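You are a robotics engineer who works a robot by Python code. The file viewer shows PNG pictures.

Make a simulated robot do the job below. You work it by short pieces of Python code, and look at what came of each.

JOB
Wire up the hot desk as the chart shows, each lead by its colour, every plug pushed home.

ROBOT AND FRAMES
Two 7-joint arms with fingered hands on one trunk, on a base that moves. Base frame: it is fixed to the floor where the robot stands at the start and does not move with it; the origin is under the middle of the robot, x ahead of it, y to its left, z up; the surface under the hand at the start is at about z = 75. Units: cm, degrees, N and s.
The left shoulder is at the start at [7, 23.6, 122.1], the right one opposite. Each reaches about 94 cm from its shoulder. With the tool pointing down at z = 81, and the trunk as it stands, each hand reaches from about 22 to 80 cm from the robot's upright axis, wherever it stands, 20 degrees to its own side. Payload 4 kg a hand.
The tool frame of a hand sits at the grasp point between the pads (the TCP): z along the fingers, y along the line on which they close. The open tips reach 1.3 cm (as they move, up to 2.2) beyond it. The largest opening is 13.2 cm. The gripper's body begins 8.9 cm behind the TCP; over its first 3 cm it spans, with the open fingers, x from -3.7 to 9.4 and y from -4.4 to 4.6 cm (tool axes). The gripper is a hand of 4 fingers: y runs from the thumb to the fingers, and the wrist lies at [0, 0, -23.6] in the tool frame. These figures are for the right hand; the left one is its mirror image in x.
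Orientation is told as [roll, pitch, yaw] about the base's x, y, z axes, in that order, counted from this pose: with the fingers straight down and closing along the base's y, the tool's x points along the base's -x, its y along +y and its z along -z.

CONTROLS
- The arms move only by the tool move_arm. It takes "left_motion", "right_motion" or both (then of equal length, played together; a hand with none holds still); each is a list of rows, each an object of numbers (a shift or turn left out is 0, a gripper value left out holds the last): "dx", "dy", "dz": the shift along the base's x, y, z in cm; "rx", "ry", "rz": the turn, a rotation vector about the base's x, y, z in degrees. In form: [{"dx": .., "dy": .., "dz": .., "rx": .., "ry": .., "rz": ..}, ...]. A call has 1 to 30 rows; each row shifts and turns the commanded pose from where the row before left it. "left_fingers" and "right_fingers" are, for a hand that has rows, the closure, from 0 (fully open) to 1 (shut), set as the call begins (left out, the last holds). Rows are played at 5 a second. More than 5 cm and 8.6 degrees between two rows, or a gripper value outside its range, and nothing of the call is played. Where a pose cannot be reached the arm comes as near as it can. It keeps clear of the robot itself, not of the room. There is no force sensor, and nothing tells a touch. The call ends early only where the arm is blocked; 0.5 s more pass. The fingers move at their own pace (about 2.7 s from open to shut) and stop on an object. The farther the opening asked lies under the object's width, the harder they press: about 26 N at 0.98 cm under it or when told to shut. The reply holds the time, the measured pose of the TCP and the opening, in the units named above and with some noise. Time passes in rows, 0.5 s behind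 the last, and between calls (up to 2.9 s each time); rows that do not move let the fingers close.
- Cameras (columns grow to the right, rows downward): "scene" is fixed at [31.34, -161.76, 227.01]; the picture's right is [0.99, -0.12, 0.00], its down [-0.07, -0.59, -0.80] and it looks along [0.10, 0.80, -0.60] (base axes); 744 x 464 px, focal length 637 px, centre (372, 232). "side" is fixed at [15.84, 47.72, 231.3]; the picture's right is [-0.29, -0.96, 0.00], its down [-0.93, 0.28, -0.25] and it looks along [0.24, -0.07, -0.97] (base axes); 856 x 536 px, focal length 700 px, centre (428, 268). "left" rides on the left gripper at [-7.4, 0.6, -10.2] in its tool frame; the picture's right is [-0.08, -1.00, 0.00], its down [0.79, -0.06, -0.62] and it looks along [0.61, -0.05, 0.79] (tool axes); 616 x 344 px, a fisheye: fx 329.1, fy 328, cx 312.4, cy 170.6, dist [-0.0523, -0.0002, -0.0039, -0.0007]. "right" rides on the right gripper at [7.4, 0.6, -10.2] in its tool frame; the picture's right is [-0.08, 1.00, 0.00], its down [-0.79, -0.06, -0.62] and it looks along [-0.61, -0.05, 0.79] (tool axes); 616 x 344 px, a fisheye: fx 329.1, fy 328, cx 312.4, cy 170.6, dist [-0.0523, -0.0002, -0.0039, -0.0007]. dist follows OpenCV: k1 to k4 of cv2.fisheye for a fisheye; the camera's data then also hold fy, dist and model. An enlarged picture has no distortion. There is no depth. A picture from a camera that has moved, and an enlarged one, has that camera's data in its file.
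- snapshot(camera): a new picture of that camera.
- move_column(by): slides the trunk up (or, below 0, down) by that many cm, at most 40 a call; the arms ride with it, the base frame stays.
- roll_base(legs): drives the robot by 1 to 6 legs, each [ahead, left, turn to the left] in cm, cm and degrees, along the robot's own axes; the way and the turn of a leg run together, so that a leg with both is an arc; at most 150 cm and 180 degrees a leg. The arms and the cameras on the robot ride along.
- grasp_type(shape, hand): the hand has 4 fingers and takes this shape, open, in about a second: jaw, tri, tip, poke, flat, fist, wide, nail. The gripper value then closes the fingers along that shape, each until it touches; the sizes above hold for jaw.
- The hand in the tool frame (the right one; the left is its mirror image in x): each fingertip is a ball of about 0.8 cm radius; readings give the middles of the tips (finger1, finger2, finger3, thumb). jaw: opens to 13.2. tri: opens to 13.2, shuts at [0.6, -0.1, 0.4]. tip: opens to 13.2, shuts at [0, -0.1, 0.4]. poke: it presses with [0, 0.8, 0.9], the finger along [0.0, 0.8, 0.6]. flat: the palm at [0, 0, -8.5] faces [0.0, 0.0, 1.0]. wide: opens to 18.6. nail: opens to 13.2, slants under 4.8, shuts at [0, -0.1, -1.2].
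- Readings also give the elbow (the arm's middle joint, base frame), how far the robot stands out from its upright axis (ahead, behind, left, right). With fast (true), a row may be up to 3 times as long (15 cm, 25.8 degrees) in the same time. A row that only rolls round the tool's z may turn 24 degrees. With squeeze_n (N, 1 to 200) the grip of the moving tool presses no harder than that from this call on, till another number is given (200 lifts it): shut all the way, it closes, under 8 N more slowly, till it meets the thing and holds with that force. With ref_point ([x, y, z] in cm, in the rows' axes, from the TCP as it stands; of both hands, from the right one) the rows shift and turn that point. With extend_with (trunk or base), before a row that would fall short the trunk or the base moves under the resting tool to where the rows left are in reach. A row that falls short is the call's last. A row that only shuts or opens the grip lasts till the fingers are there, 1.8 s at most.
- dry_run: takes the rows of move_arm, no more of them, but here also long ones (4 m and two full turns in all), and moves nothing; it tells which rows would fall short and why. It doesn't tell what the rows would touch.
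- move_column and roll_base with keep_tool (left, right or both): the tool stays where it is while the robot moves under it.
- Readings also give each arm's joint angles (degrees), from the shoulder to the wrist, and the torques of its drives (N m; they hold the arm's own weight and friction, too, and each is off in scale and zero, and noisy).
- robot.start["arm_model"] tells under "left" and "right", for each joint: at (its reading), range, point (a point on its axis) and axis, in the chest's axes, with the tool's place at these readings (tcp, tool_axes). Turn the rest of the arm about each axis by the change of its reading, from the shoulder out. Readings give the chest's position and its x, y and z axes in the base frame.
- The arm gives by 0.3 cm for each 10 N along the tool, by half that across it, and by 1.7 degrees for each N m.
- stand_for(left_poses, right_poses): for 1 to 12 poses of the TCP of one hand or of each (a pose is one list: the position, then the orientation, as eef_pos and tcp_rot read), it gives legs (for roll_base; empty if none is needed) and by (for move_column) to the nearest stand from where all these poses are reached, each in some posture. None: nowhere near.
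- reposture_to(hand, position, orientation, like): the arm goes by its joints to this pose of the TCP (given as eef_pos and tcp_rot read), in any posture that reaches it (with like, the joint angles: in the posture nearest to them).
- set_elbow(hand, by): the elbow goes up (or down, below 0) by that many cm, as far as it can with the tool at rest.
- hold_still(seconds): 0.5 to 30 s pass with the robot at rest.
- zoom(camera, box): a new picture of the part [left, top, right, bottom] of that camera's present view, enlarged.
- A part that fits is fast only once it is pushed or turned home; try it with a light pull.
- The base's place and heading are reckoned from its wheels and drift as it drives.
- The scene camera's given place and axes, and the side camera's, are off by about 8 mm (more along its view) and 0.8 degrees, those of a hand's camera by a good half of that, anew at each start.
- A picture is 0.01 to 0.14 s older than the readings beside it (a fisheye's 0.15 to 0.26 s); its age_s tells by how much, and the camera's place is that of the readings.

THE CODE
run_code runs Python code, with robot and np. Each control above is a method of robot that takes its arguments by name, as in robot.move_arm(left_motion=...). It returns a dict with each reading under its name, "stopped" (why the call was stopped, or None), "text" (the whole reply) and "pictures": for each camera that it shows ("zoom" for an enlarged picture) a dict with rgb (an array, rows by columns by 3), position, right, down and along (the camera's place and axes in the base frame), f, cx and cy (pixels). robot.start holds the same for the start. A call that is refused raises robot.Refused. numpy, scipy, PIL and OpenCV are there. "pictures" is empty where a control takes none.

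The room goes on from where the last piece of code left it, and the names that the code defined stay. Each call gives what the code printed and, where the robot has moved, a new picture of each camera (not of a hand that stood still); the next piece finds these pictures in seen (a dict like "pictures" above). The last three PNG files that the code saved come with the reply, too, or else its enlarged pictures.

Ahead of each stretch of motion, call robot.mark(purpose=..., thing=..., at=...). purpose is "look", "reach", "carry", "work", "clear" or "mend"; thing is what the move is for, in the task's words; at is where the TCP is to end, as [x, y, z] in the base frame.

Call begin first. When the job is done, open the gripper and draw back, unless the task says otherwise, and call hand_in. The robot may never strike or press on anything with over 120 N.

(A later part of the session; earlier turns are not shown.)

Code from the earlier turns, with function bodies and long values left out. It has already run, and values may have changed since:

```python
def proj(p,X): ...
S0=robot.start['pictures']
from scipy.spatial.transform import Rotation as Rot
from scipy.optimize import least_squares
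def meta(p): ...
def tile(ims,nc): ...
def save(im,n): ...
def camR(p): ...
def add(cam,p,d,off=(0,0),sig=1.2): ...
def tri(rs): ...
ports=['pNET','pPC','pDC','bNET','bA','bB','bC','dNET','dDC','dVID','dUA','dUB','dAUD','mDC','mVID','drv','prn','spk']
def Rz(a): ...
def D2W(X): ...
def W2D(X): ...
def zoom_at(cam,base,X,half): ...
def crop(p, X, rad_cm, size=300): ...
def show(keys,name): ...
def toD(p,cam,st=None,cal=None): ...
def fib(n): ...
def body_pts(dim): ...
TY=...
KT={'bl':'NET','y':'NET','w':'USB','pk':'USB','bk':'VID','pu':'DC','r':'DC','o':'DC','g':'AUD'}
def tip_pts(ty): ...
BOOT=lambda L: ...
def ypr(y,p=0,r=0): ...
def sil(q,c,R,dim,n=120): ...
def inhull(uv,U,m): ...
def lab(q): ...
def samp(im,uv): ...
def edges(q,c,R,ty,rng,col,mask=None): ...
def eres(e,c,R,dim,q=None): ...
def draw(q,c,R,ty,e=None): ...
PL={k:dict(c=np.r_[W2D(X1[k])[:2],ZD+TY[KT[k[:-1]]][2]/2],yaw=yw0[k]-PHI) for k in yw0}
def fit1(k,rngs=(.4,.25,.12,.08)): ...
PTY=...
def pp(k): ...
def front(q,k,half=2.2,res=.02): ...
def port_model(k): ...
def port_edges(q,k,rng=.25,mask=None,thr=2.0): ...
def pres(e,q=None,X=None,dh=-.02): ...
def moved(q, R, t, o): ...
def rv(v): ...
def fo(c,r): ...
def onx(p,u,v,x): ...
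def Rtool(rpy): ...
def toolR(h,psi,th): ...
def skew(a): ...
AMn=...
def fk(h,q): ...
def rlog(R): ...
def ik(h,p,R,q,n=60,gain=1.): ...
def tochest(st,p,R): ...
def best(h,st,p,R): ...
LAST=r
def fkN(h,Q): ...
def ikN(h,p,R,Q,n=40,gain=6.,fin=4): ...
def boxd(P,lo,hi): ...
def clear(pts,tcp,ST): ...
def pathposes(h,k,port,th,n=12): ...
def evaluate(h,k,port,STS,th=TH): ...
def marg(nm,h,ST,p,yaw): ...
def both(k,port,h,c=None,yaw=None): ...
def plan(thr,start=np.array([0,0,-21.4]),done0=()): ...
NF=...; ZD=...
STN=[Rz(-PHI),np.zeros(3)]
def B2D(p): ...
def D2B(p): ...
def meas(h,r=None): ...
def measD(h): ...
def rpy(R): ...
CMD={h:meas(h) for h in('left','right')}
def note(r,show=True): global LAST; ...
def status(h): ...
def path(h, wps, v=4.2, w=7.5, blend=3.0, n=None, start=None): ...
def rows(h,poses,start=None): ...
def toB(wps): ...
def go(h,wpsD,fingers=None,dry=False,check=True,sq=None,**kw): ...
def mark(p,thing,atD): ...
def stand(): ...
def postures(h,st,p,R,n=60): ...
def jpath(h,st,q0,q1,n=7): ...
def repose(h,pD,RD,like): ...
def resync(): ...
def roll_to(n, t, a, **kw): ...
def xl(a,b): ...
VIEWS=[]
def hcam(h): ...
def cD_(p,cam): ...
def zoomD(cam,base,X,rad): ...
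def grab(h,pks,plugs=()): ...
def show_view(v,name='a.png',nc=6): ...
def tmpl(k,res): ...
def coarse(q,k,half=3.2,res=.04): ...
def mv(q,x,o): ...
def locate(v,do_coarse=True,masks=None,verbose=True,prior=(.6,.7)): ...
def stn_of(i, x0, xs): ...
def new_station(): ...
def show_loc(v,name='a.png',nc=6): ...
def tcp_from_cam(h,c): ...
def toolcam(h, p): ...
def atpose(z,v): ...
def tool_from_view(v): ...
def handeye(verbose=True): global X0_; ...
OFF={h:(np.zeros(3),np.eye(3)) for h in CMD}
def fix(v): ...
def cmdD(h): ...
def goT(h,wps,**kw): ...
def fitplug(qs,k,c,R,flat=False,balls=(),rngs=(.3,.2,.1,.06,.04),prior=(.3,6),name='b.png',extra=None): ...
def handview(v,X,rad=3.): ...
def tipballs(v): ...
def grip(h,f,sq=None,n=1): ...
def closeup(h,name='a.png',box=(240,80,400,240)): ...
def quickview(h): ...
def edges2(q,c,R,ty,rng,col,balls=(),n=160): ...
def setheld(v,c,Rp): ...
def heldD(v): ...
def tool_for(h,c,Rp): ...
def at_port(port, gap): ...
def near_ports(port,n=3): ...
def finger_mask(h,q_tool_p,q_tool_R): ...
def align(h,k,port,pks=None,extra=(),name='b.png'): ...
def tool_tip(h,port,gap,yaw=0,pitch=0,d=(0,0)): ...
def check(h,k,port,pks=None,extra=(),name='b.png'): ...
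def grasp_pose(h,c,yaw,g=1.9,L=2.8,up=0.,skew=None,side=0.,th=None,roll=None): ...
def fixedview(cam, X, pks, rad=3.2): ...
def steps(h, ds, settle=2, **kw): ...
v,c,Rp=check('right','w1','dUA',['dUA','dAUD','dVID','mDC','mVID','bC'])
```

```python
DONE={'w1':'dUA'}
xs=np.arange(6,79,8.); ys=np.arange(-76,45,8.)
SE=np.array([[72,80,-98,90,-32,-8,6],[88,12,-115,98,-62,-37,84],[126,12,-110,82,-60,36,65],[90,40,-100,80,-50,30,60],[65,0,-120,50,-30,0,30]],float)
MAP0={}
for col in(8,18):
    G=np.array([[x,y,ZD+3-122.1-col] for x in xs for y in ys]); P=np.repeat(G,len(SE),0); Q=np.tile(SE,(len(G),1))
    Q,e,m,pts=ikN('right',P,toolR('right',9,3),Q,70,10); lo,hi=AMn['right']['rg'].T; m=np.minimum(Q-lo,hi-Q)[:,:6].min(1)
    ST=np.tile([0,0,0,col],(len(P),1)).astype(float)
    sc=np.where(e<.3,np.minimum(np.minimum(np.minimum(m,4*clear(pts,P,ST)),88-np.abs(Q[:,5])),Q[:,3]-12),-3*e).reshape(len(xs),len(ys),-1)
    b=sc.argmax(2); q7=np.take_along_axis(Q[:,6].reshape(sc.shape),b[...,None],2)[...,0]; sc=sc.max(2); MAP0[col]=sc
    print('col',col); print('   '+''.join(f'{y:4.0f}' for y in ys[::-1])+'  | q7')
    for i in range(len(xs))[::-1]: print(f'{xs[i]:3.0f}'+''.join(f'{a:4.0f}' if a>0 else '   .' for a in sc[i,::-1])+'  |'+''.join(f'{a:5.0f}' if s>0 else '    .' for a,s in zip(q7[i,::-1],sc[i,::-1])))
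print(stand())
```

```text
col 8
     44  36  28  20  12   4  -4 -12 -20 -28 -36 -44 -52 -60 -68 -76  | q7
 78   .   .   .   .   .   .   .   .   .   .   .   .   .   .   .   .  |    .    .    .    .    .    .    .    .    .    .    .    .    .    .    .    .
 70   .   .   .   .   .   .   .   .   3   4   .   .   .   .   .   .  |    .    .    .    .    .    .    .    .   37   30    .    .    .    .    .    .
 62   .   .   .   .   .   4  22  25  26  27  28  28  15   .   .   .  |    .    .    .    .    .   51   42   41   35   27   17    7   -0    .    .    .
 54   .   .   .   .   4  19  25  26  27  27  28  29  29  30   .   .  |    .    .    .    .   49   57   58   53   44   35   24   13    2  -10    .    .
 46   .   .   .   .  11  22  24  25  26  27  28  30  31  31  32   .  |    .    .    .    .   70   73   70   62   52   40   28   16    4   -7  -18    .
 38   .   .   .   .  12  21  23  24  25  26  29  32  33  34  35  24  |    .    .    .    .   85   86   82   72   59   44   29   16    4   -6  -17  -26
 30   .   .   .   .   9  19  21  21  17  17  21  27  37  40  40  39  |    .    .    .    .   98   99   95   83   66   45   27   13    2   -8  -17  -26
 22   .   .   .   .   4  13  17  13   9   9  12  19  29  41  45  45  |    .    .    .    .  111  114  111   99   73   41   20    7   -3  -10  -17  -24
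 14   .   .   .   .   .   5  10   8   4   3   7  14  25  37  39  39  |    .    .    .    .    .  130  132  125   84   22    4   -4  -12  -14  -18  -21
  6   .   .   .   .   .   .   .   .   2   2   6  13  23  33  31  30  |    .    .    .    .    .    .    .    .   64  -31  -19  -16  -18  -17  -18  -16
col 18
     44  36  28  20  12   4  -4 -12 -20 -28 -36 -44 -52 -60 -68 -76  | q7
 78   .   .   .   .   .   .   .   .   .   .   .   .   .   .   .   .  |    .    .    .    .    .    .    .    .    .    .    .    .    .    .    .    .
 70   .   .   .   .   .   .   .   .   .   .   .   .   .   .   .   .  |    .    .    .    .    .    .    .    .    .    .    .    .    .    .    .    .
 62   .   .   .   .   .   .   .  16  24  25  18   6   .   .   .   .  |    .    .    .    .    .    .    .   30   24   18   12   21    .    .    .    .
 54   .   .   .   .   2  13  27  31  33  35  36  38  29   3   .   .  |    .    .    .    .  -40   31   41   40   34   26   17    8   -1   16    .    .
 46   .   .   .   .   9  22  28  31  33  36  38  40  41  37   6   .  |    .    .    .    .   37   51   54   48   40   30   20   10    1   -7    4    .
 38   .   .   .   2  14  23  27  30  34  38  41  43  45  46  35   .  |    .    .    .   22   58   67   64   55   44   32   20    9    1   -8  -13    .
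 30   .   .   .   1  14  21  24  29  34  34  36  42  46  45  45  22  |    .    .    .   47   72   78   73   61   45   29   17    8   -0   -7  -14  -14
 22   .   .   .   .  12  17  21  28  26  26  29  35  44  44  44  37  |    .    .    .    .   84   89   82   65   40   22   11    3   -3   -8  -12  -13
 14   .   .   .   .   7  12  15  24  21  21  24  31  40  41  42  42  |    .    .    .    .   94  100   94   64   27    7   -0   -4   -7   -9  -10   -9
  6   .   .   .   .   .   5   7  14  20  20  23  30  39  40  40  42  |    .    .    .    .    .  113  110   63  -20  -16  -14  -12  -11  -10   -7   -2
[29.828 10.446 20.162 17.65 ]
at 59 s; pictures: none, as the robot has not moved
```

```python
def go(h,wpsD,fingers=None,dry=False,check=True,sq=None,settle=2,pre=0,**kw):
    ps=path(h,toB(wpsD),**kw); ps=[CMD[h]]*pre+ps+[ps[-1]]*settle; rw=rows(h,ps)
    if dry or check:
        t=robot.dry_run(**{h+'_motion':rw[:30]})['text']
        if dry or not t.startswith('every row'): print(len(rw),t); return None
    for i in range(0,len(rw),30):
        a={h+'_motion':rw[i:i+30]}
        if fingers is not None: a[h+'_fingers']=float(fingers)
        if sq is not None: a['squeeze_n']=sq
        r=note(robot.move_arm(**a)); CMD[h]=ps[min(i+30,len(ps))-1]
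        if r['stopped']: print(r['text']); CMD[h]=meas(h); break
    status(h); print('   elbow',B2D(LAST[h+'_elbow']).round(0)); return r
def ports_in_view(h,maxn=7):
    q=cD_(meta(hcam(h)),h); o=[]
    for k in ports:
        uv=proj(q,pp(k)); d=pp(k)-q['position']; n=np.linalg.norm(d)
        if 12<uv[0]<604 and 12<uv[1]<332 and n<70 and d[0]/n>.18 and d@q['along']>0: o.append((n*(2 if k in DONE.values() else 1),k))
    return [k for _,k in sorted(o)[:maxn]]
def view(h,pks=None,plugs=(),coarse_=False,store=True):
    pks=ports_in_view(h) if pks is None else pks
    v=grab(h,pks,plugs)
    if v['z']: locate(v,do_coarse=coarse_,prior=(.6,.7) if coarse_ else (.12,.06))
    else: q=cD_(meta(v['base']),h); v['pose']=(q['position'],camR(q))
    return v
def closure(w): return 1-w/13.2
print(B2D(LAST['right_elbow']))
handeye(3); fix(v); OFF['right']=(OFF['right'][0]-[.146,-.043,-.065],OFF['right'][1])
SK=9
pG,RG=grasp_pose('right',PL['o2']['c'],PL['o2']['yaw'],g=1.9,up=2.5); p,R=cmdD('right'); print(p,pG)
mark('clear','white lead',p+[-2,0,4])
r=steps('right',[[.12,0,0]],settle=1,right_fingers=closure(2.5),squeeze_n=200)
mark('reach','orange lead',pG-[0,0,2.5])
r=goT('right',[(p+[-.6,0,2.2],R),(np.array([76,9,87.]),toolR('right',-15,5)),(pG+[-.3,0,5],RG),(pG,RG)],v=3.5,blend=1.8)
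```

```text
[ 75.659 -17.59  127.66 ]
L [-0.284  0.158  0.923  0.152 -0.13  -0.022] sd [0.071 0.093 0.095] 
R [-0.439 -0.234 -0.975  0.271 -0.213 -0.167] sd [0.05  0.057 0.043] 
tilt,z [0.051 0.004 0.275] sd [0.089 0.093 0.111] station [ 0.008  0.151 -0.608]
   right 0 10.3 [ 0.004 -0.013  0.036  0.037  0.108  0.111]
   left 1 13.3 [-0.013 -0.097  0.055 -0.032 -0.074 -0.159]
   right 1 52.4 [ 0.002  0.093 -0.049 -0.005 -0.049 -0.047]
[82.301  7.811 80.269] [72.674 11.734 78.973]
right t 59.9 D [82.408  7.835 80.299] meas-cmd(D) [-0.024  0.153 -0.003] [ 0.02 -0.27 -0.36] w 1.96 q [68.2, 36.5, -111.9, 89.8, -49.2, -21.2, 59.9] chest z 139.72
[[2.27, 7.85, 0.27], [0.0, 1.28, 0.55], [-2.27, 7.88, 0.26], [0.04, -2.07, 0.2]] [17.7, 1.12, 6.5, 1.05, 0.52, -0.1, -0.18]
right t 63.8 D [72.567 11.828 79.263] meas-cmd(D) [-0.119  0.222  0.257] [-0.27  0.14 -0.28] w 2.49 q [57.2, 25.9, -100.2, 90.3, -69.1, -32.5, 162.3] chest z 139.64
   elbow [ 74. -12. 122.]
at 64 s; pictures: scene, right, side
```

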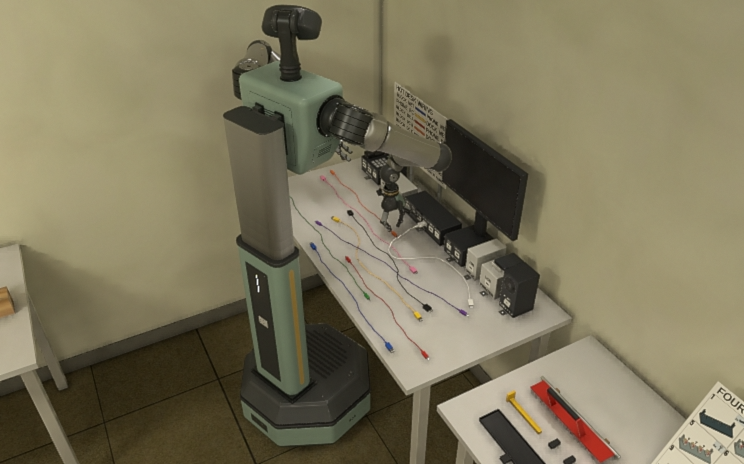

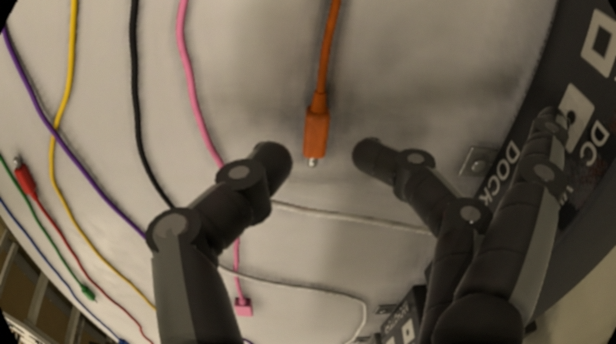

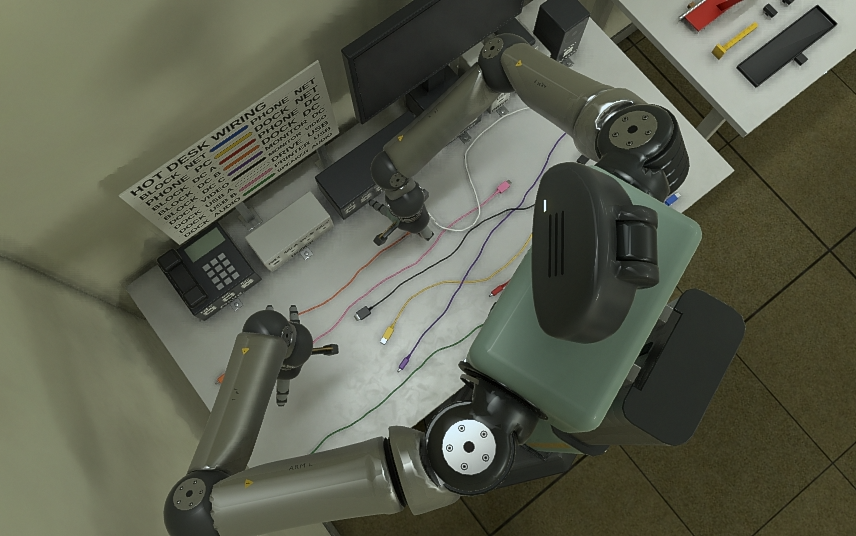

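```python
v=view('right',['dNET','dDC','mDC','mVID'],['r1','g2','pk2']); show_loc(v,'a.png',4); p,R=fix(v); print(p-pG,np.degrees(rlog(R@RG.T)))
def caldims(qs,k,c,yaw,balls=(),sig=.05,name='b.png',apply=True):
    col=k.rstrip('12'); ty=KT[col]; keep=list(TY[ty]); d0=np.array(TY[ty][:4]); c=c.copy(); qs=[crop(q,c,2.8,560) for q in qs]
    for rg in(.25,.12,.06,.04):
        c[2]=ZD+TY[ty][2]/2; es=[edges2(q,c,ypr(yaw),ty,rg,col,balls if np.linalg.norm(q['position']-c)<40 else ()) for q in qs]
        f=lambda x:np.concatenate([eres(e,np.r_[x[:2],ZD+x[5]/2],ypr(x[2]),x[3:])/(.01 if np.linalg.norm(e['q']['position']-c)<40 else .06) for e in es]+[(x[3:]-d0)/sig])
        s=least_squares(f,np.r_[c[:2],yaw,TY[ty][:4]],loss='soft_l1'); c[:2]=s.x[:2]; yaw=s.x[2]; TY[ty][:4]=[float(a) for a in s.x[3:]]
    c[2]=ZD+TY[ty][2]/2; print('dims',np.round(TY[ty][:4],3),c,round(yaw,1),'med',np.median(abs(s.fun)).round(2))
    save(tile([draw(q,c,ypr(yaw),ty,e) for q,e in zip(qs,es)],len(qs)),name)
    if not apply: TY[ty][:]=keep
    return c,yaw
print(PL['o2']); c,yw=caldims([handview(v,PL['o2']['c'])],'o2',PL['o2']['c'],PL['o2']['yaw'],tipballs(v))
for t in LAST['right_fingertips']: print(p+R@np.array(t)-[0,0,ZD])
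```

```text
right dev [ 0.01  -0.038  0.07   0.028 -0.035 -0.149] sd [0.03  0.015 0.016 0.033 0.031 0.04 ] med 0.11 {'dNET': (48, 0.016), 'dDC': (38, 0.011), 'mDC': (47, 0.006), 'mVID': (34, 0.009)}
[-0.034  0.189  0.129] [-0.069  0.512  0.245]
{'c': array([72.612, 11.18 , 75.727]), 'yaw': np.float64(-88.39287976197562)}
dims [2.775 1.189 1.216 0.312] [72.606 11.205 75.749] -88.5 med 0.18
[82.052 16.185  4.974]
[74.563 12.257  3.512]
[83.068 11.71   5.568]
[70.514 11.49   3.505]
at 64 s; pictures: a.png, b.png
```

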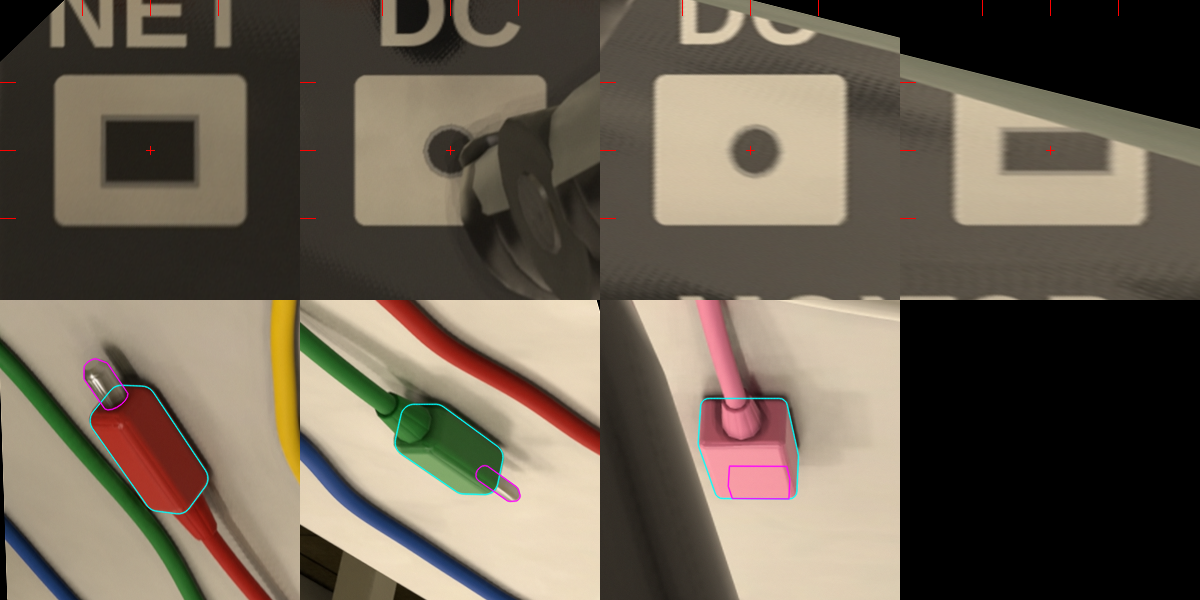

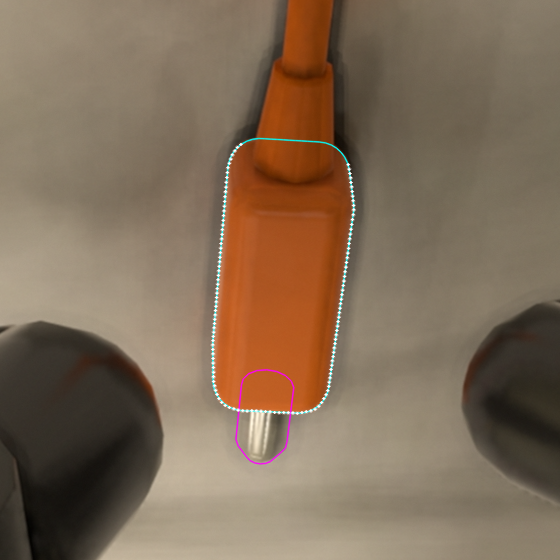

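```python
VIEWS.append(v); PL['o2']=dict(c=c,yaw=yw)
def pinch(h,k,up=-.1,sq=7,**kw):
    pG,RG=grasp_pose(h,PL[k]['c'],PL[k]['yaw'],up=up,**kw); p,R=cmdD(h)
    r=goT(h,[(np.r_[pG[:2],(p[2]+pG[2])/2],RG),(pG,RG)],n=4,blend=.5,settle=0)
    if r is None: return None
    r=grip(h,1.0,sq,n=1); note(robot.hold_still(seconds=0.5)); print(LAST[h+'_fingertips'],LAST[h+'_grip_width'])
    return held_check(h,k)
def held_check(h,k,c=None,Rp=None):
    v=view(h); p,R=tool_from_view(v); cc,RR=cmdD(h); print('hand - cmd',p-cc,'tips over desk',[float((p+R@np.array(t))[2]-ZD).__round__(2) for t in LAST[h+'_fingertips']])
    if c is None:
        t=np.array(LAST[h+'_fingertips']); m=p+R@(t[1]+t[3])/2; c=PL[k]['c'].copy(); Rp=ypr(PL[k]['yaw']); c+=Rp[:,1]*((m-c)@Rp[:,1])
    c,Rp=fitplug([handview(v,c)],k,c,Rp,balls=tipballs(v)); setheld(v,c,Rp)
    print('tips in plug',[(Rp.T@(b-c)).round(2) for b,_ in tipballs(v)]); return v,c,Rp
v,c,Rp=pinch('right','o2')
```

```text
right t 64.9 D [72.397 11.468 76.783] meas-cmd(D) [-0.318  0.026  0.506] [-0.09  0.39 -0.16] w 2.55 q [54.9, 25.1, -100.9, 86.4, -65.1, -33.3, 158.6] chest z 139.68
   elbow [ 73. -12. 121.]
right t 66.8 D [72.38  11.691 76.773] meas-cmd(D) [-0.335  0.249  0.496] [-0.03  0.61  0.03] w 1.15 q [54.9, 25.1, -100.9, 86.4, -65.0, -33.1, 158.6] chest z 139.65
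[[2.25, 9.03, -0.23], [0.0, 0.84, 0.39], [-2.32, 9.38, -0.54], [0.01, -1.67, 0.33]] [14.64, 1.92, 4.34, 0.52, 0.71, -1.16, -0.05]
[[2.3, 8.33, 0.13], [0.0, 0.84, 0.39], [-2.35, 8.56, 0.0], [0.01, -1.67, 0.33]] 1.14
right dev [ 0.169  0.137 -0.067  0.065 -0.002 -0.305] sd [0.153 0.222 0.086 0.427 0.198 0.799] med 0.29 {'dDC': (46, 0.01), 'dVID': (35, 0.012)}
hand - cmd [-0.183  0.047  0.273] tips over desk [1.41, 1.14, 1.94, 1.13]
plug o2 [72.225 11.287 75.832] ypr [-85.2   1.   -0.4] sd [0.02 0.11 0.14 3.21 1.96 0.52] n [76] med [0.002]
in tool [-0.394 -0.372  0.841] rel ypr [-5.6  0.7 -2. ]
tips in plug [array([-0.55,  1.15,  0.45]), array([-0.31, -1.34,  0.24])]
at 67 s; pictures: scene, right, side, b.png
```

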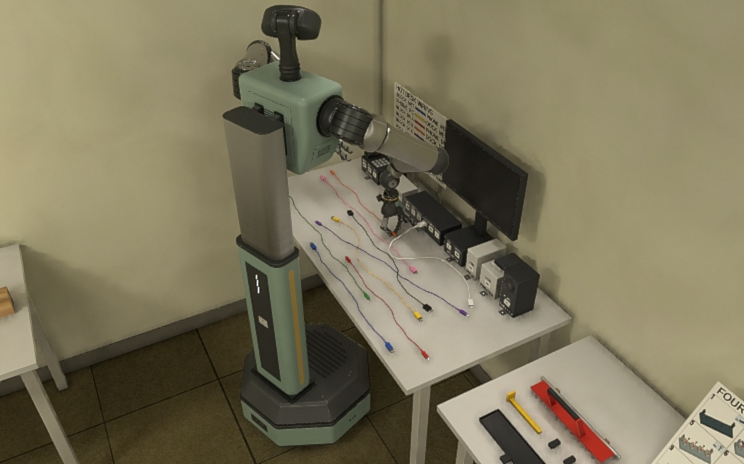

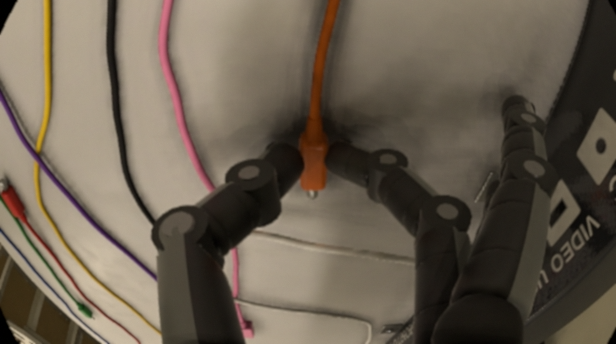

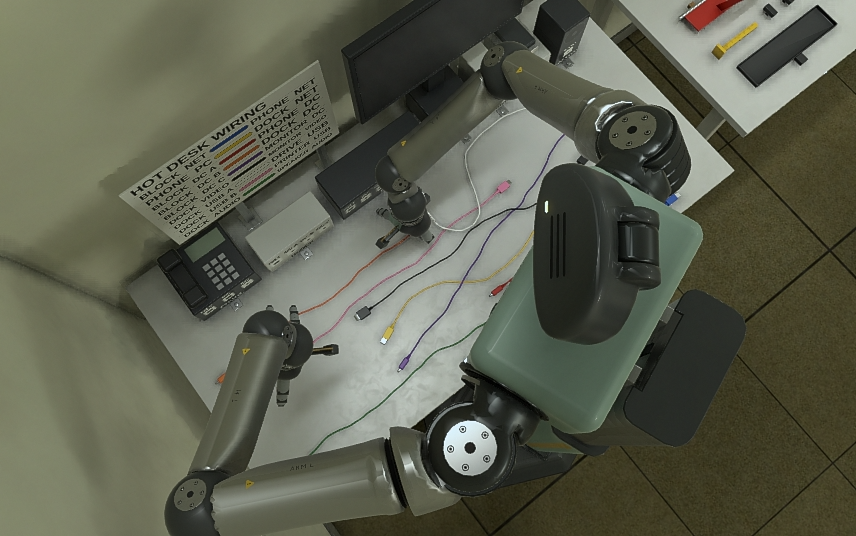

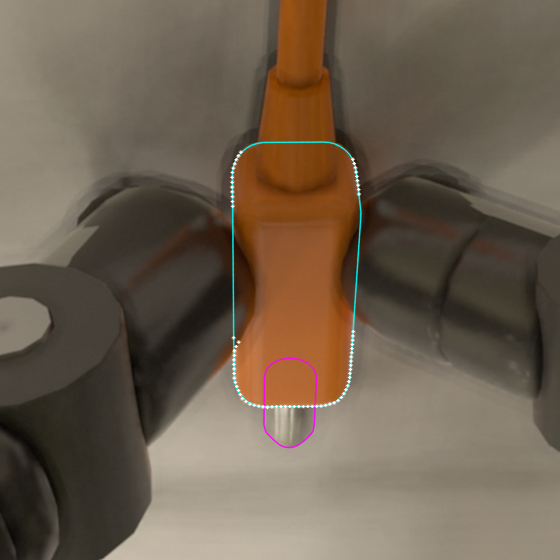

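```python
DEV=dict(phone=(46.3,62.3,84.5),block=(25.8,43.6,84.6),dock=(-3.6,23.2,82.7),mon=(-18.2,-6.3,82.9),drv=(-26.4,-21.1,86.4),prn=(-38,-29.5,85.5),spk=(-48.4,-41,91.))
def hand_spheres(h,ft=None):
    t=np.array(ft or LAST[h+'_fingertips']); s=1 if h=='right' else -1; S=[]
    for i in(0,2):
        b=np.array([t[i][0],3.3,-9.3])
        for a in np.linspace(0,1,6): S.append((t[i]*(1-a)+b*a,.82 if a==0 else 1.05))
    for tip,dj,mj in((t[1],t[1]+[0,1.45,-1.25],[0,max(4.4,t[1][1]+1.6),-3.85]),(t[3],t[3]+[0,-1.1,-1.25],[0,min(-5.1,t[3][1]-2.2),-3.8])):
        S+=[(tip,.9),(dj,.95),(np.array(mj),1.2),((np.array(mj)+dj)/2,1.)]
    S+=[(np.array([0,0,-12.5]),4.3),(np.array([s*8,.5,-10.8]),1.9),(np.array([-s*4.8,-1.5,-14.]),1.7),(np.array([0,0,-23.6]),4.5)]
    return np.array([a for a,_ in S]),np.array([r for _,r in S])
def clearance(h,p,R,ft=None):
    C,r=hand_spheres(h,ft); P=p+C@R.T; d=[(boxd(P,[NF+.03,a,0],[100,b,z])-r).min() for a,b,z in DEV.values()]
    d.append((boxd(P,[92.3,-35,95],[96,9.8,122.5])-r).min()); d.append((77.5-P[:,1]-r).min()); return min(d)
def checkpath(h,wps,**kw):
    ps=path(h,toB([(p-OFF[h][0],OFF[h][1].T@R) for p,R in wps]),**kw)
    cl=[clearance(h,B2D(p)+OFF[h][0],OFF[h][1]@STN[0]@R) for p,R in ps]; print('clearance',np.round(cl,1)); return min(cl)
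v=view('right',plugs=['r1','g2','pk2']); c,Rp=heldD(v)
c,Rp=fitplug([handview(v,c)],'o2',c,Rp,balls=tipballs(v),extra=lambda c,R:np.r_[(c[2]-ZD-.608)/.1,R[2,0]/.03],name=None,rngs=(.1,.06,.04)); setheld(v,c,Rp)
h='right'; mark('carry','orange lead',tool_tip(h,'dDC',-.9,2.5)[0])
wp=[tool_for(h,np.array([72.3,12.5,78.]),ypr(-82)),tool_for(h,np.array([73.5,15,80.5]),ypr(-40)),tool_for(h,np.array([77.5,16.3,79.8]),ypr(0)),tool_tip(h,'dDC',.6,2.5)]
if checkpath(h,wp,v=3.2,w=7,blend=1.5)>.4: r=goT(h,wp,v=3.2,w=7,blend=1.5,fingers=1.,sq=14)
```

```text
right dev [ 0.116  0.069 -0.058  0.195 -0.064 -0.062] sd [0.055 0.016 0.016 0.057 0.069 0.063] med 0.08 {'dDC': (46, 0.013), 'dVID': (35, 0.008)}
plug o2 [72.228 11.211 75.764] ypr [-85.1   0.1  -1.1] sd [0.01 0.06 0.07 1.42 1.99 0.53] n [76] med [0.003]
in tool [-0.428 -0.377  0.901] rel ypr [-5.7 -0.3 -2.7]
clearance [2.1 2.1 2.1 2.1 2.3 2.6 3.  3.5 3.6 3.8 4.1 4.5 4.8 4.2 2.3 1.5]
right t 71.2 D [80.793 16.496 80.207] meas-cmd(D) [-0.085  0.303  0.096] [-0.08  0.06 -0.24] w 0.96 q [71.0, 22.5, -116.0, 82.8, -50.3, -17.6, 71.2] chest z 139.67
   elbow [ 77.  -9. 128.]
at 71 s; pictures: scene, right, side, 535_zoom.png, 536_zoom.png, 537_zoom.png
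```

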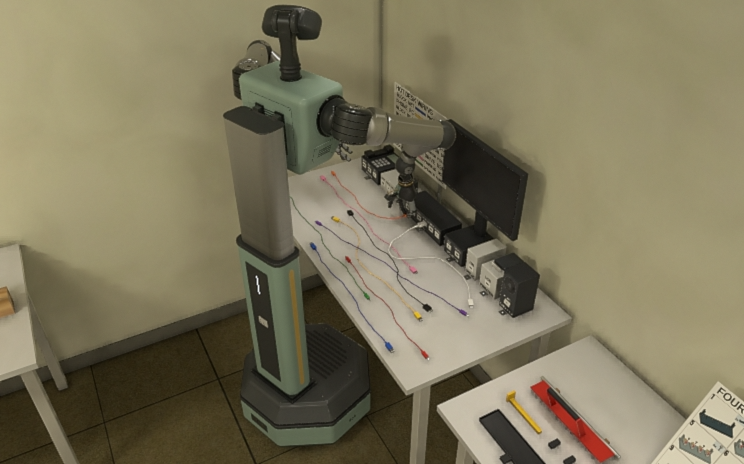

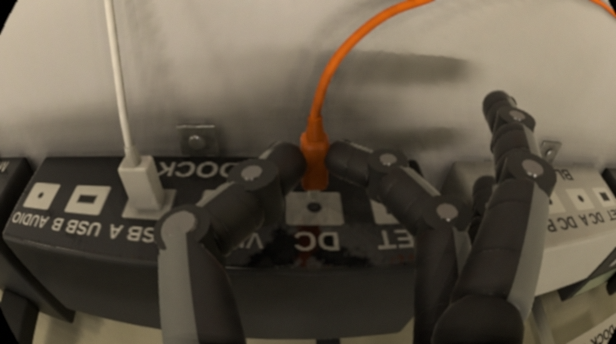

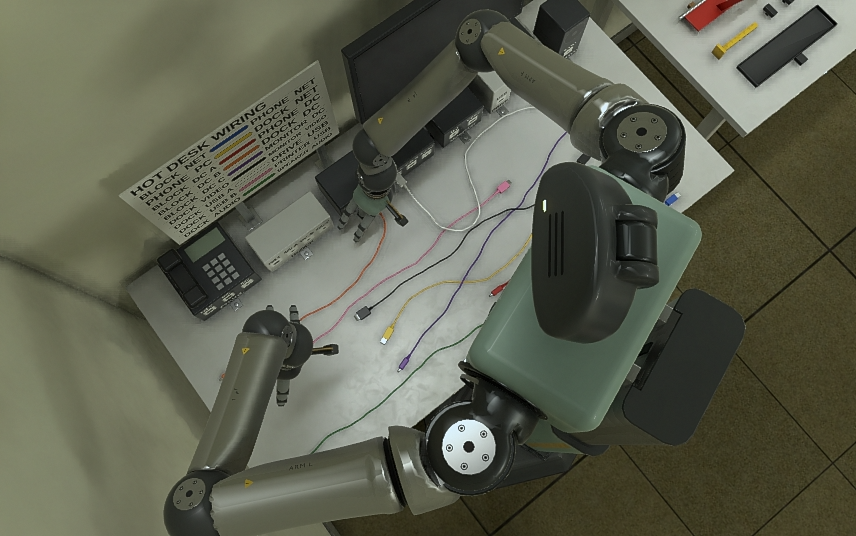

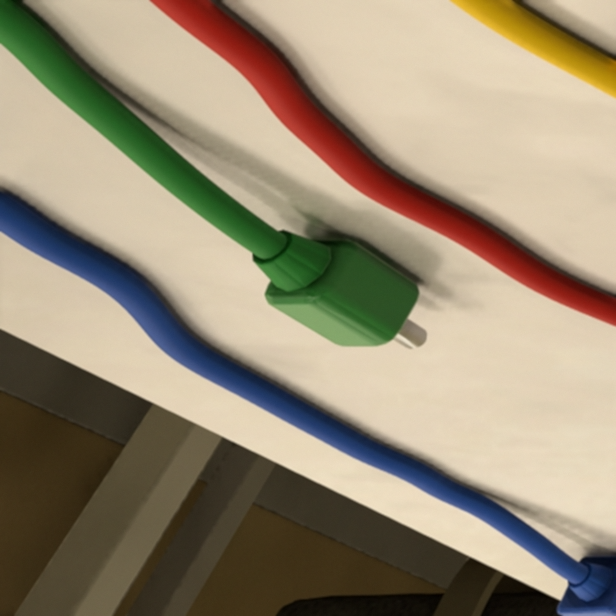

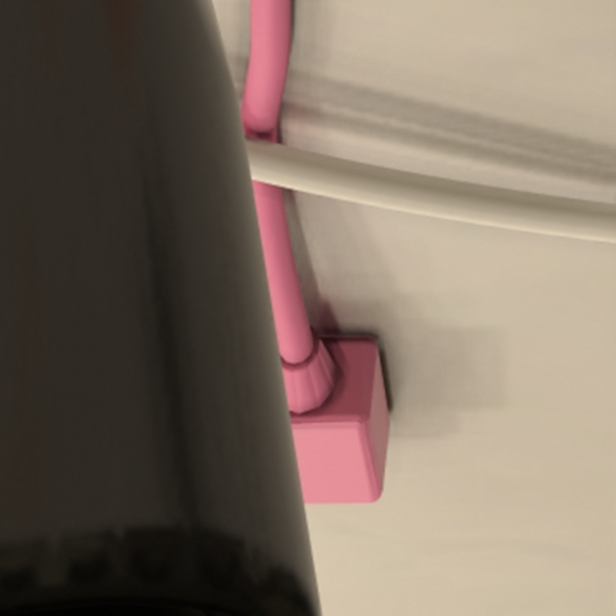

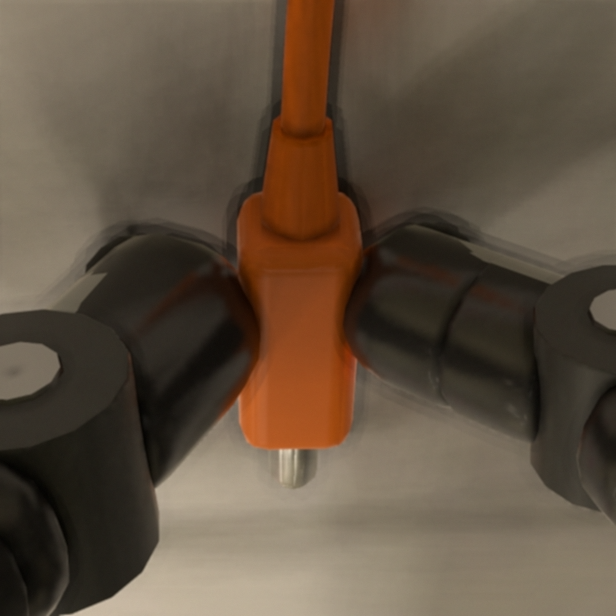

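```python
def fitplug(qs,k,c,R,flat=False,balls=(),rngs=(.3,.2,.1,.06,.04),prior=(.3,6),name='b.png',extra=None,occ=()):
    col=k.rstrip('12'); ty=KT[col]; c=np.array(c,float); R=R.copy(); c0,R0p=c.copy(),R.copy()
    qs=[crop(q,c,2.8,560) for q in qs]; near=[np.linalg.norm(q['position']-c)<40 for q in qs]
    oc=[balls if n else [(b,r+.1) for b,r in occ if np.linalg.norm(b-q['position'])<np.linalg.norm(c-q['position'])+(.3 if col!='bk' else 5)] for q,n in zip(qs,near)]
    for rg in rngs:
        es=[edges2(q,c,R,ty,rg if n else max(rg,.1),col,o) for q,n,o in zip(qs,near,oc)]
        def f(x):
            cc=c+x[:3]; RR=rv(x[3:])@R
            r=[eres(e,cc,RR,TY[ty])/(.03 if n else .08) for e,n in zip(es,near)]+[(cc-c0)/prior[0]*.3,np.degrees(rlog(RR@R0p.T))/prior[1]*.3]
            if flat: r.append(np.tile(np.r_[(cc[2]-ZD-TY[ty][2]/2)/.03,RR[2,:2]/.005],40))
            if extra: r.append(extra(cc,RR))
            return np.concatenate(r)
        if flat: c[2]=ZD+TY[ty][2]/2
        s=least_squares(f,np.zeros(6),loss='cauchy',f_scale=max(.5,rg*8)); c=c+s.x[:3]; R=rv(s.x[3:])@R
    sd=np.sqrt(np.diag(np.linalg.inv(s.jac.T@s.jac)))
    print('plug',k,c,'ypr',Rot.from_matrix(R).as_euler('ZYX',degrees=True).round(1),'sd',sd.round(2),'n',[len(e['E']) for e in es],'med',[float(np.median(abs(eres(e,c,R,TY[ty]))).round(3)) if len(e['E']) else None for e in es])
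    if name:
        ims=[]
        for q,e in zip(qs,es):
            qq=dict(q); qq['rgb']=(255*(q['rgb']/255.)**.75).astype(np.uint8); ims.append(draw(qq,c,R,ty,e))
        save(tile(ims,3 if len(ims)>2 else len(ims)),name)
    return c,R
def align(h,k,port,pks=None,extra=(),name='b.png',upd=True,rngs=(.2,.12,.06,.04)):
    v=view(h,pks); p,R=tool_from_view(v); print('hand - cmd',p-cmdD(h)[0])
    if upd: fix(v)
    c,Rp=heldD(v); qs=[handview(v,c)]+[toD(zoomD(cam,S0[cam],c,3),cam) for cam in extra]
    C,r=hand_spheres(h); c,Rp=fitplug(qs,k,c,Rp,balls=tipballs(v),rngs=rngs,name=name,occ=list(zip(p+C@R.T,r)),prior=(.15,4)); setheld(v,c,Rp)
    ty=PTY[port]; tip=c+Rp[:,0]*(1.4+TY[ty][4]); print('TIP - PORT',tip-pp(port),' front-face gap',round(NF-(c+Rp[:,0]*1.4)[0],3),' hand clearance',round(clearance(h,p,R),2))
    print('tips in plug',[(Rp.T@(b-c)).round(2) for b,_ in tipballs(v)],LAST[h+'_joint torques'][4:6])
    return v,c,Rp
v,c,Rp=align('right','o2','dDC',extra=['scene'])
```

```text
right dev [ 0.093  0.041 -0.054 -0.216 -0.005 -0.019] sd [0.037 0.028 0.04  0.053 0.183 0.05 ] med 0.17 {'dDC': (40, 0.009), 'dVID': (8, 0.018), 'dNET': (19, 0.008), 'dUB': (46, 0.005), 'dAUD': (42, 0.008), 'bB': (22, 0.004)}
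hand - cmd [ 0.041 -0.125 -0.181]
plug o2 [81.383 16.176 79.193] ypr [3.4 0.4 0.2] sd [0.04 0.01 0.04 2.06 1.11 0.54] n [74, 14] med [0.003, 0.015]
in tool [-0.399 -0.321  0.857] rel ypr [-4.9  0.3 -2.5]
TIP - PORT [-0.585 -0.036 -0.152]  front-face gap 1.534  hand clearance 1.4
tips in plug [array([-0.54,  1.1 ,  0.48]), array([-0.33, -1.32,  0.28])] [0.15, -0.06]
at 71 s; pictures: b.png
```

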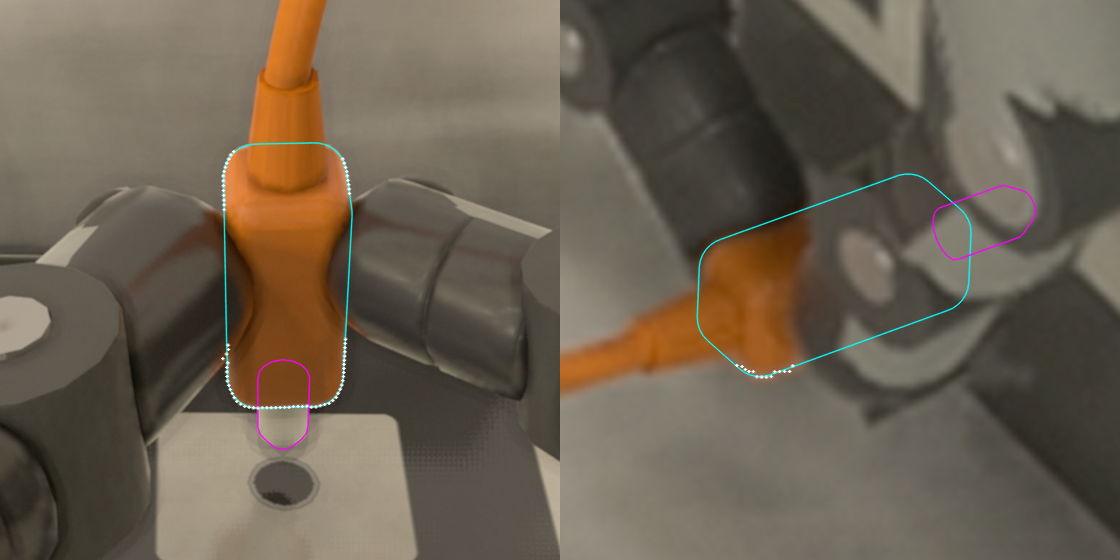

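```python
VIEWS.append(v)
def moves(h,seq,settle=2,**kw):
    # seq: (shift in desk frame, turn in desk frame about the pinch)
    p,R=CMD[h]; ps=[]; o=np.array([0,-.2,.45])
    for d,w in list(seq)+[([0,0,0],[0,0,0])]*settle:
        R2=rv(STN[0].T@np.array(w,float))@R; p=p+R@o-R2@o+STN[0].T@np.array(d,float); R=R2; ps.append((p,R))
    a={h+'_motion':rows(h,ps)}; a.update(kw); r=note(robot.move_arm(**a)); CMD[h]=ps[-1]; status(h); print(LAST[h+'_fingertips'],LAST[h+'_joint torques']); return r
Z3=[0,0,0]
def enter(h,port,c,Rp,depth=.7,sq=24):
    e=c+Rp[:,0]*(1.4+TY[PTY[port]][4])-pp(port); a=max(0,-e[0]-.35); rest=-e[0]-a+depth; n=int(np.ceil(rest/.28))
    return moves(h,[([a,-e[1],-e[2]],Z3)]+[([rest/n,0,0],Z3)]*n,**{h+'_fingers':1.,'squeeze_n':sq})
mark('work','orange lead',tool_tip('right','dDC',-.95,2.5)[0])
r=enter('right','dDC',c,Rp)
v,c,Rp=align('right','o2','dDC',extra=['scene'],upd=False)
```

```text
right t 72.6 D [81.855 16.503 80.277] meas-cmd(D) [-0.308  0.275  0.014] [-0.12  0.36 -0.14] w 0.95 q [71.2, 22.2, -115.7, 80.8, -50.6, -16.0, 70.0] chest z 139.74
[[2.27, 7.79, 0.4], [0.0, 0.84, 0.39], [-2.3, 7.86, 0.26], [-0.02, -1.47, 0.26]] [23.55, 0.88, 7.2, -2.56, 1.1, -1.49, -0.17]
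right dev [-0.025  0.007  0.088 -0.033 -0.024 -0.006] sd [0.04  0.026 0.04  0.054 0.2   0.044] med 0.14 {'dDC': (34, 0.007), 'dVID': (19, 0.004), 'dUB': (46, 0.005), 'dAUD': (44, 0.006), 'bB': (26, 0.008)}
hand - cmd [-0.304  0.009  0.037]
plug o2 [82.304 16.24  79.411] ypr [ 2.7  1.3 -0.6] sd [0.04 0.01 0.04 2.49 1.1  0.63] n [68, 14] med [0.003, 0.012]
in tool [-0.349 -0.292  0.823] rel ypr [-5.7  1.  -3.3]
TIP - PORT [ 0.337 -0.003  0.028]  front-face gap 0.611  hand clearance 0.34
tips in plug [array([-0.5 ,  1.06,  0.45]), array([-0.25, -1.23,  0.28])] [1.1, -1.49]
at 73 s; pictures: scene, right, side, b.png
```

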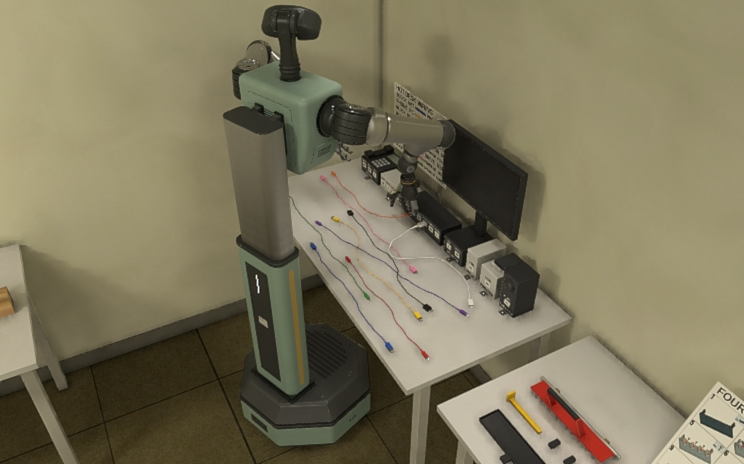

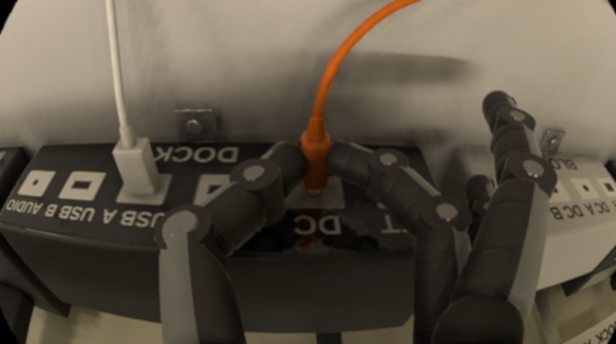

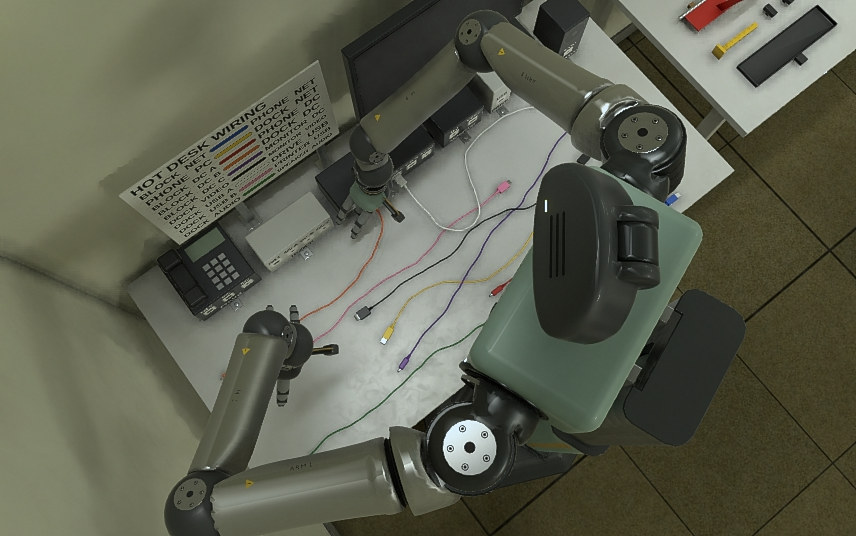

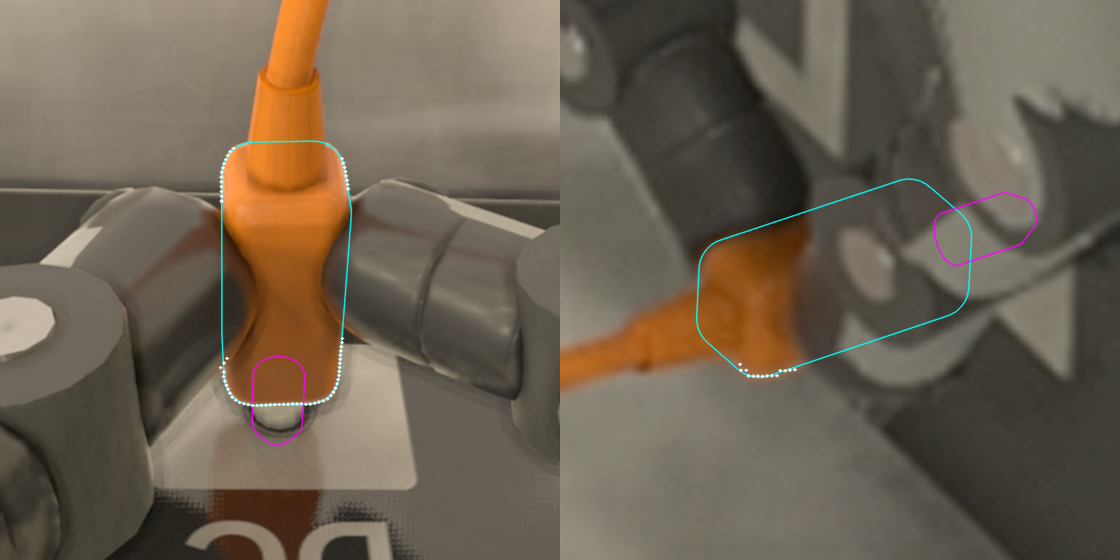

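```python
def home(h,d,yaw=0,tilt=0,dy=0,dz=0):
    n=int(np.ceil(d/.28)); s=1 if h=='right' else -1; m=min(2,n)
    return moves(h,[([d/n,dy/n,dz/n],[0,-tilt/m,s*yaw/m] if i<m else Z3) for i in range(n)])
r=home('right',1.25,yaw=3,dy=.06)
v,c,Rp=align('right','o2','dDC',extra=['scene'],upd=False)
```

```text
right t 74.1 D [82.33  16.449 80.387] meas-cmd(D) [-1.074  0.164  0.124] [-0.32  0.72  0.05] w 0.94 q [72.2, 21.4, -117.4, 79.1, -49.4, -13.3, 66.5] chest z 139.67
[[2.27, 7.79, 0.4], [0.0, 0.84, 0.39], [-2.3, 7.86, 0.26], [-0.02, -1.47, 0.26]] [30.64, 4.22, 8.48, -8.06, 2.26, -4.26, -0.24]
right dev [-0.002  0.091  0.029 -0.042 -0.02   0.015] sd [0.039 0.034 0.036 0.062 0.192 0.05 ] med 0.15 {'dDC': (22, 0.01), 'dVID': (35, 0.011), 'dUB': (46, 0.005), 'dAUD': (44, 0.005), 'bB': (22, 0.005)}
hand - cmd [-0.925 -0.063  0.013]
plug o2 [82.857 16.236 79.381] ypr [ 3.1  0.7 -1.1] sd [0.04 0.01 0.04 2.37 1.08 0.62] n [67, 17] med [0.002, 0.016]
in tool [-0.276 -0.289  0.82 ] rel ypr [-8.5 -0.2 -3.7]
TIP - PORT [0.89  0.012 0.022]  front-face gap 0.059  hand clearance 0.13
tips in plug [array([-0.47,  1.04,  0.47]), array([-0.11, -1.23,  0.28])] [2.26, -4.26]
at 74 s; pictures: scene, right, side, b.png
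```

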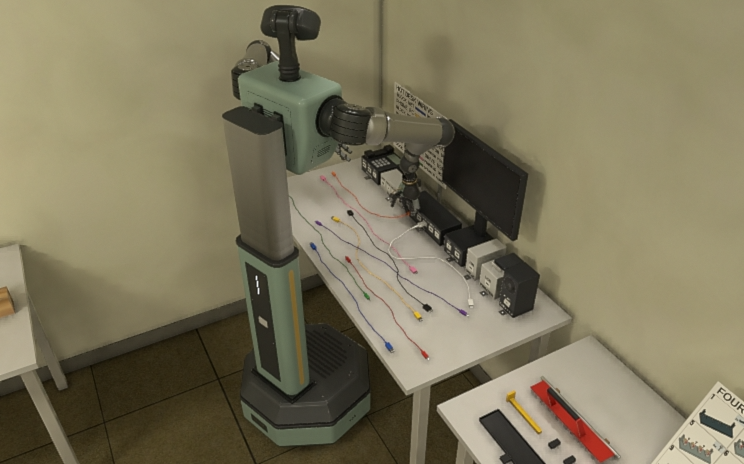

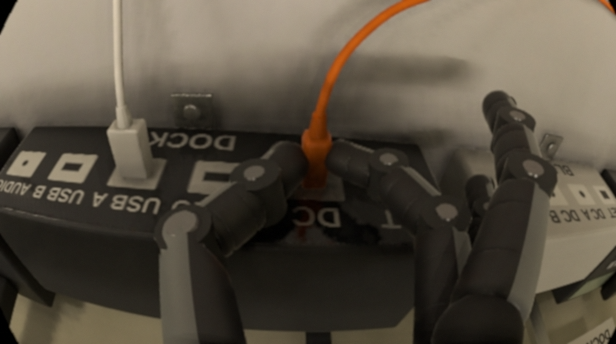

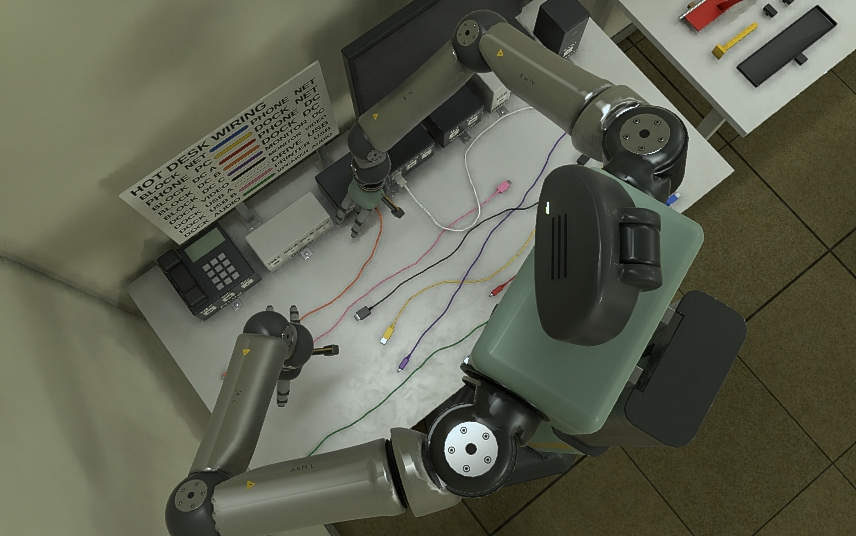

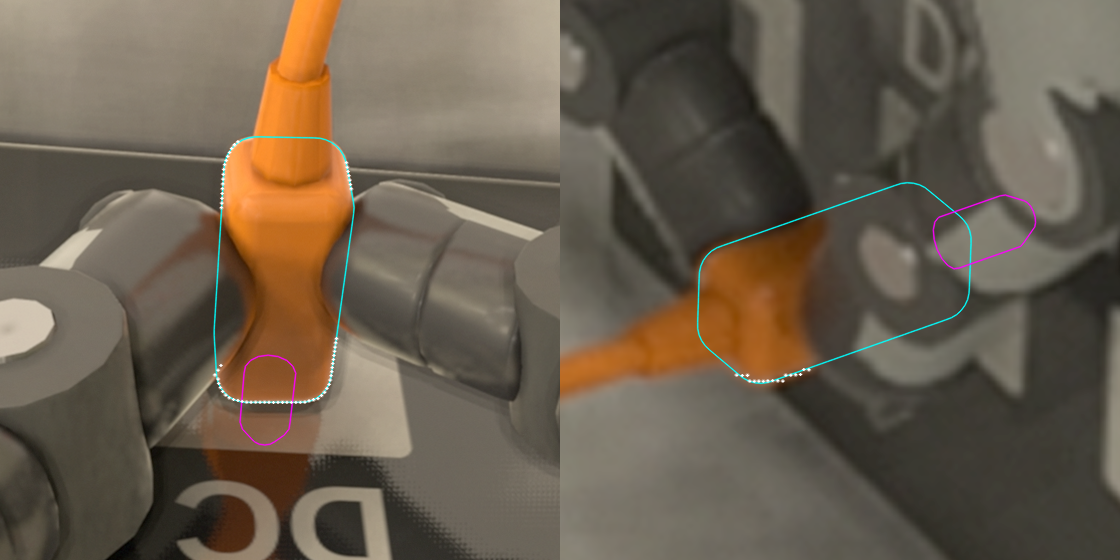

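```python
b=toolcam('right',v['base'])
for nm,uv in dict(f_dist=(388,159),f_mid=(446,211),t_dist=(253,173),t_mid=(180,232)).items(): print(nm,onx(b,*uv,.95))
r=moves('right',[([-.35,0,0],Z3),([-.45,0,0],Z3),([-.35,0,0],Z3)])
v,c,Rp=align('right','o2','dDC',upd=False)
```

```text
f_dist [ 0.95   2.529 -1.094]
f_mid [ 0.95   3.931 -4.02 ]
t_dist [ 0.95  -2.491 -1.457]
t_mid [ 0.95  -4.57  -4.353]
right t 75.2 D [82.333 16.588 80.217] meas-cmd(D) [ 0.079  0.303 -0.046] [-0.26 -0.08 -0.26] w 0.94 q [72.1, 21.8, -117.2, 80.7, -49.4, -15.2, 67.5] chest z 139.66
[[2.27, 7.79, 0.4], [0.0, 0.84, 0.39], [-2.3, 7.86, 0.26], [-0.02, -1.47, 0.26]] [20.63, -0.78, 6.99, 0.8, 1.09, -0.09, -0.27]
right dev [ 0.056  0.052 -0.083  0.015 -0.008 -0.084] sd [0.037 0.029 0.036 0.057 0.182 0.047] med 0.14 {'dDC': (23, 0.002), 'dVID': (31, 0.008), 'dUB': (46, 0.005), 'dAUD': (43, 0.006), 'bB': (22, 0.005)}
hand - cmd [ 0.105 -0.035  0.018]
plug o2 [82.844 16.252 79.384] ypr [ 2.8  0.3 -0.8] sd [0.1  0.02 0.13 2.64 2.84 0.78] n [68] med [0.002]
in tool [-0.368 -0.318  0.835] rel ypr [-8.5  0.1 -3.4]
TIP - PORT [0.877 0.015 0.043]  front-face gap 0.071  hand clearance 0.24
tips in plug [array([-0.57,  1.06,  0.47]), array([-0.21, -1.21,  0.29])] [1.09, -0.09]
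at 75 s; pictures: scene, side, b.png
```

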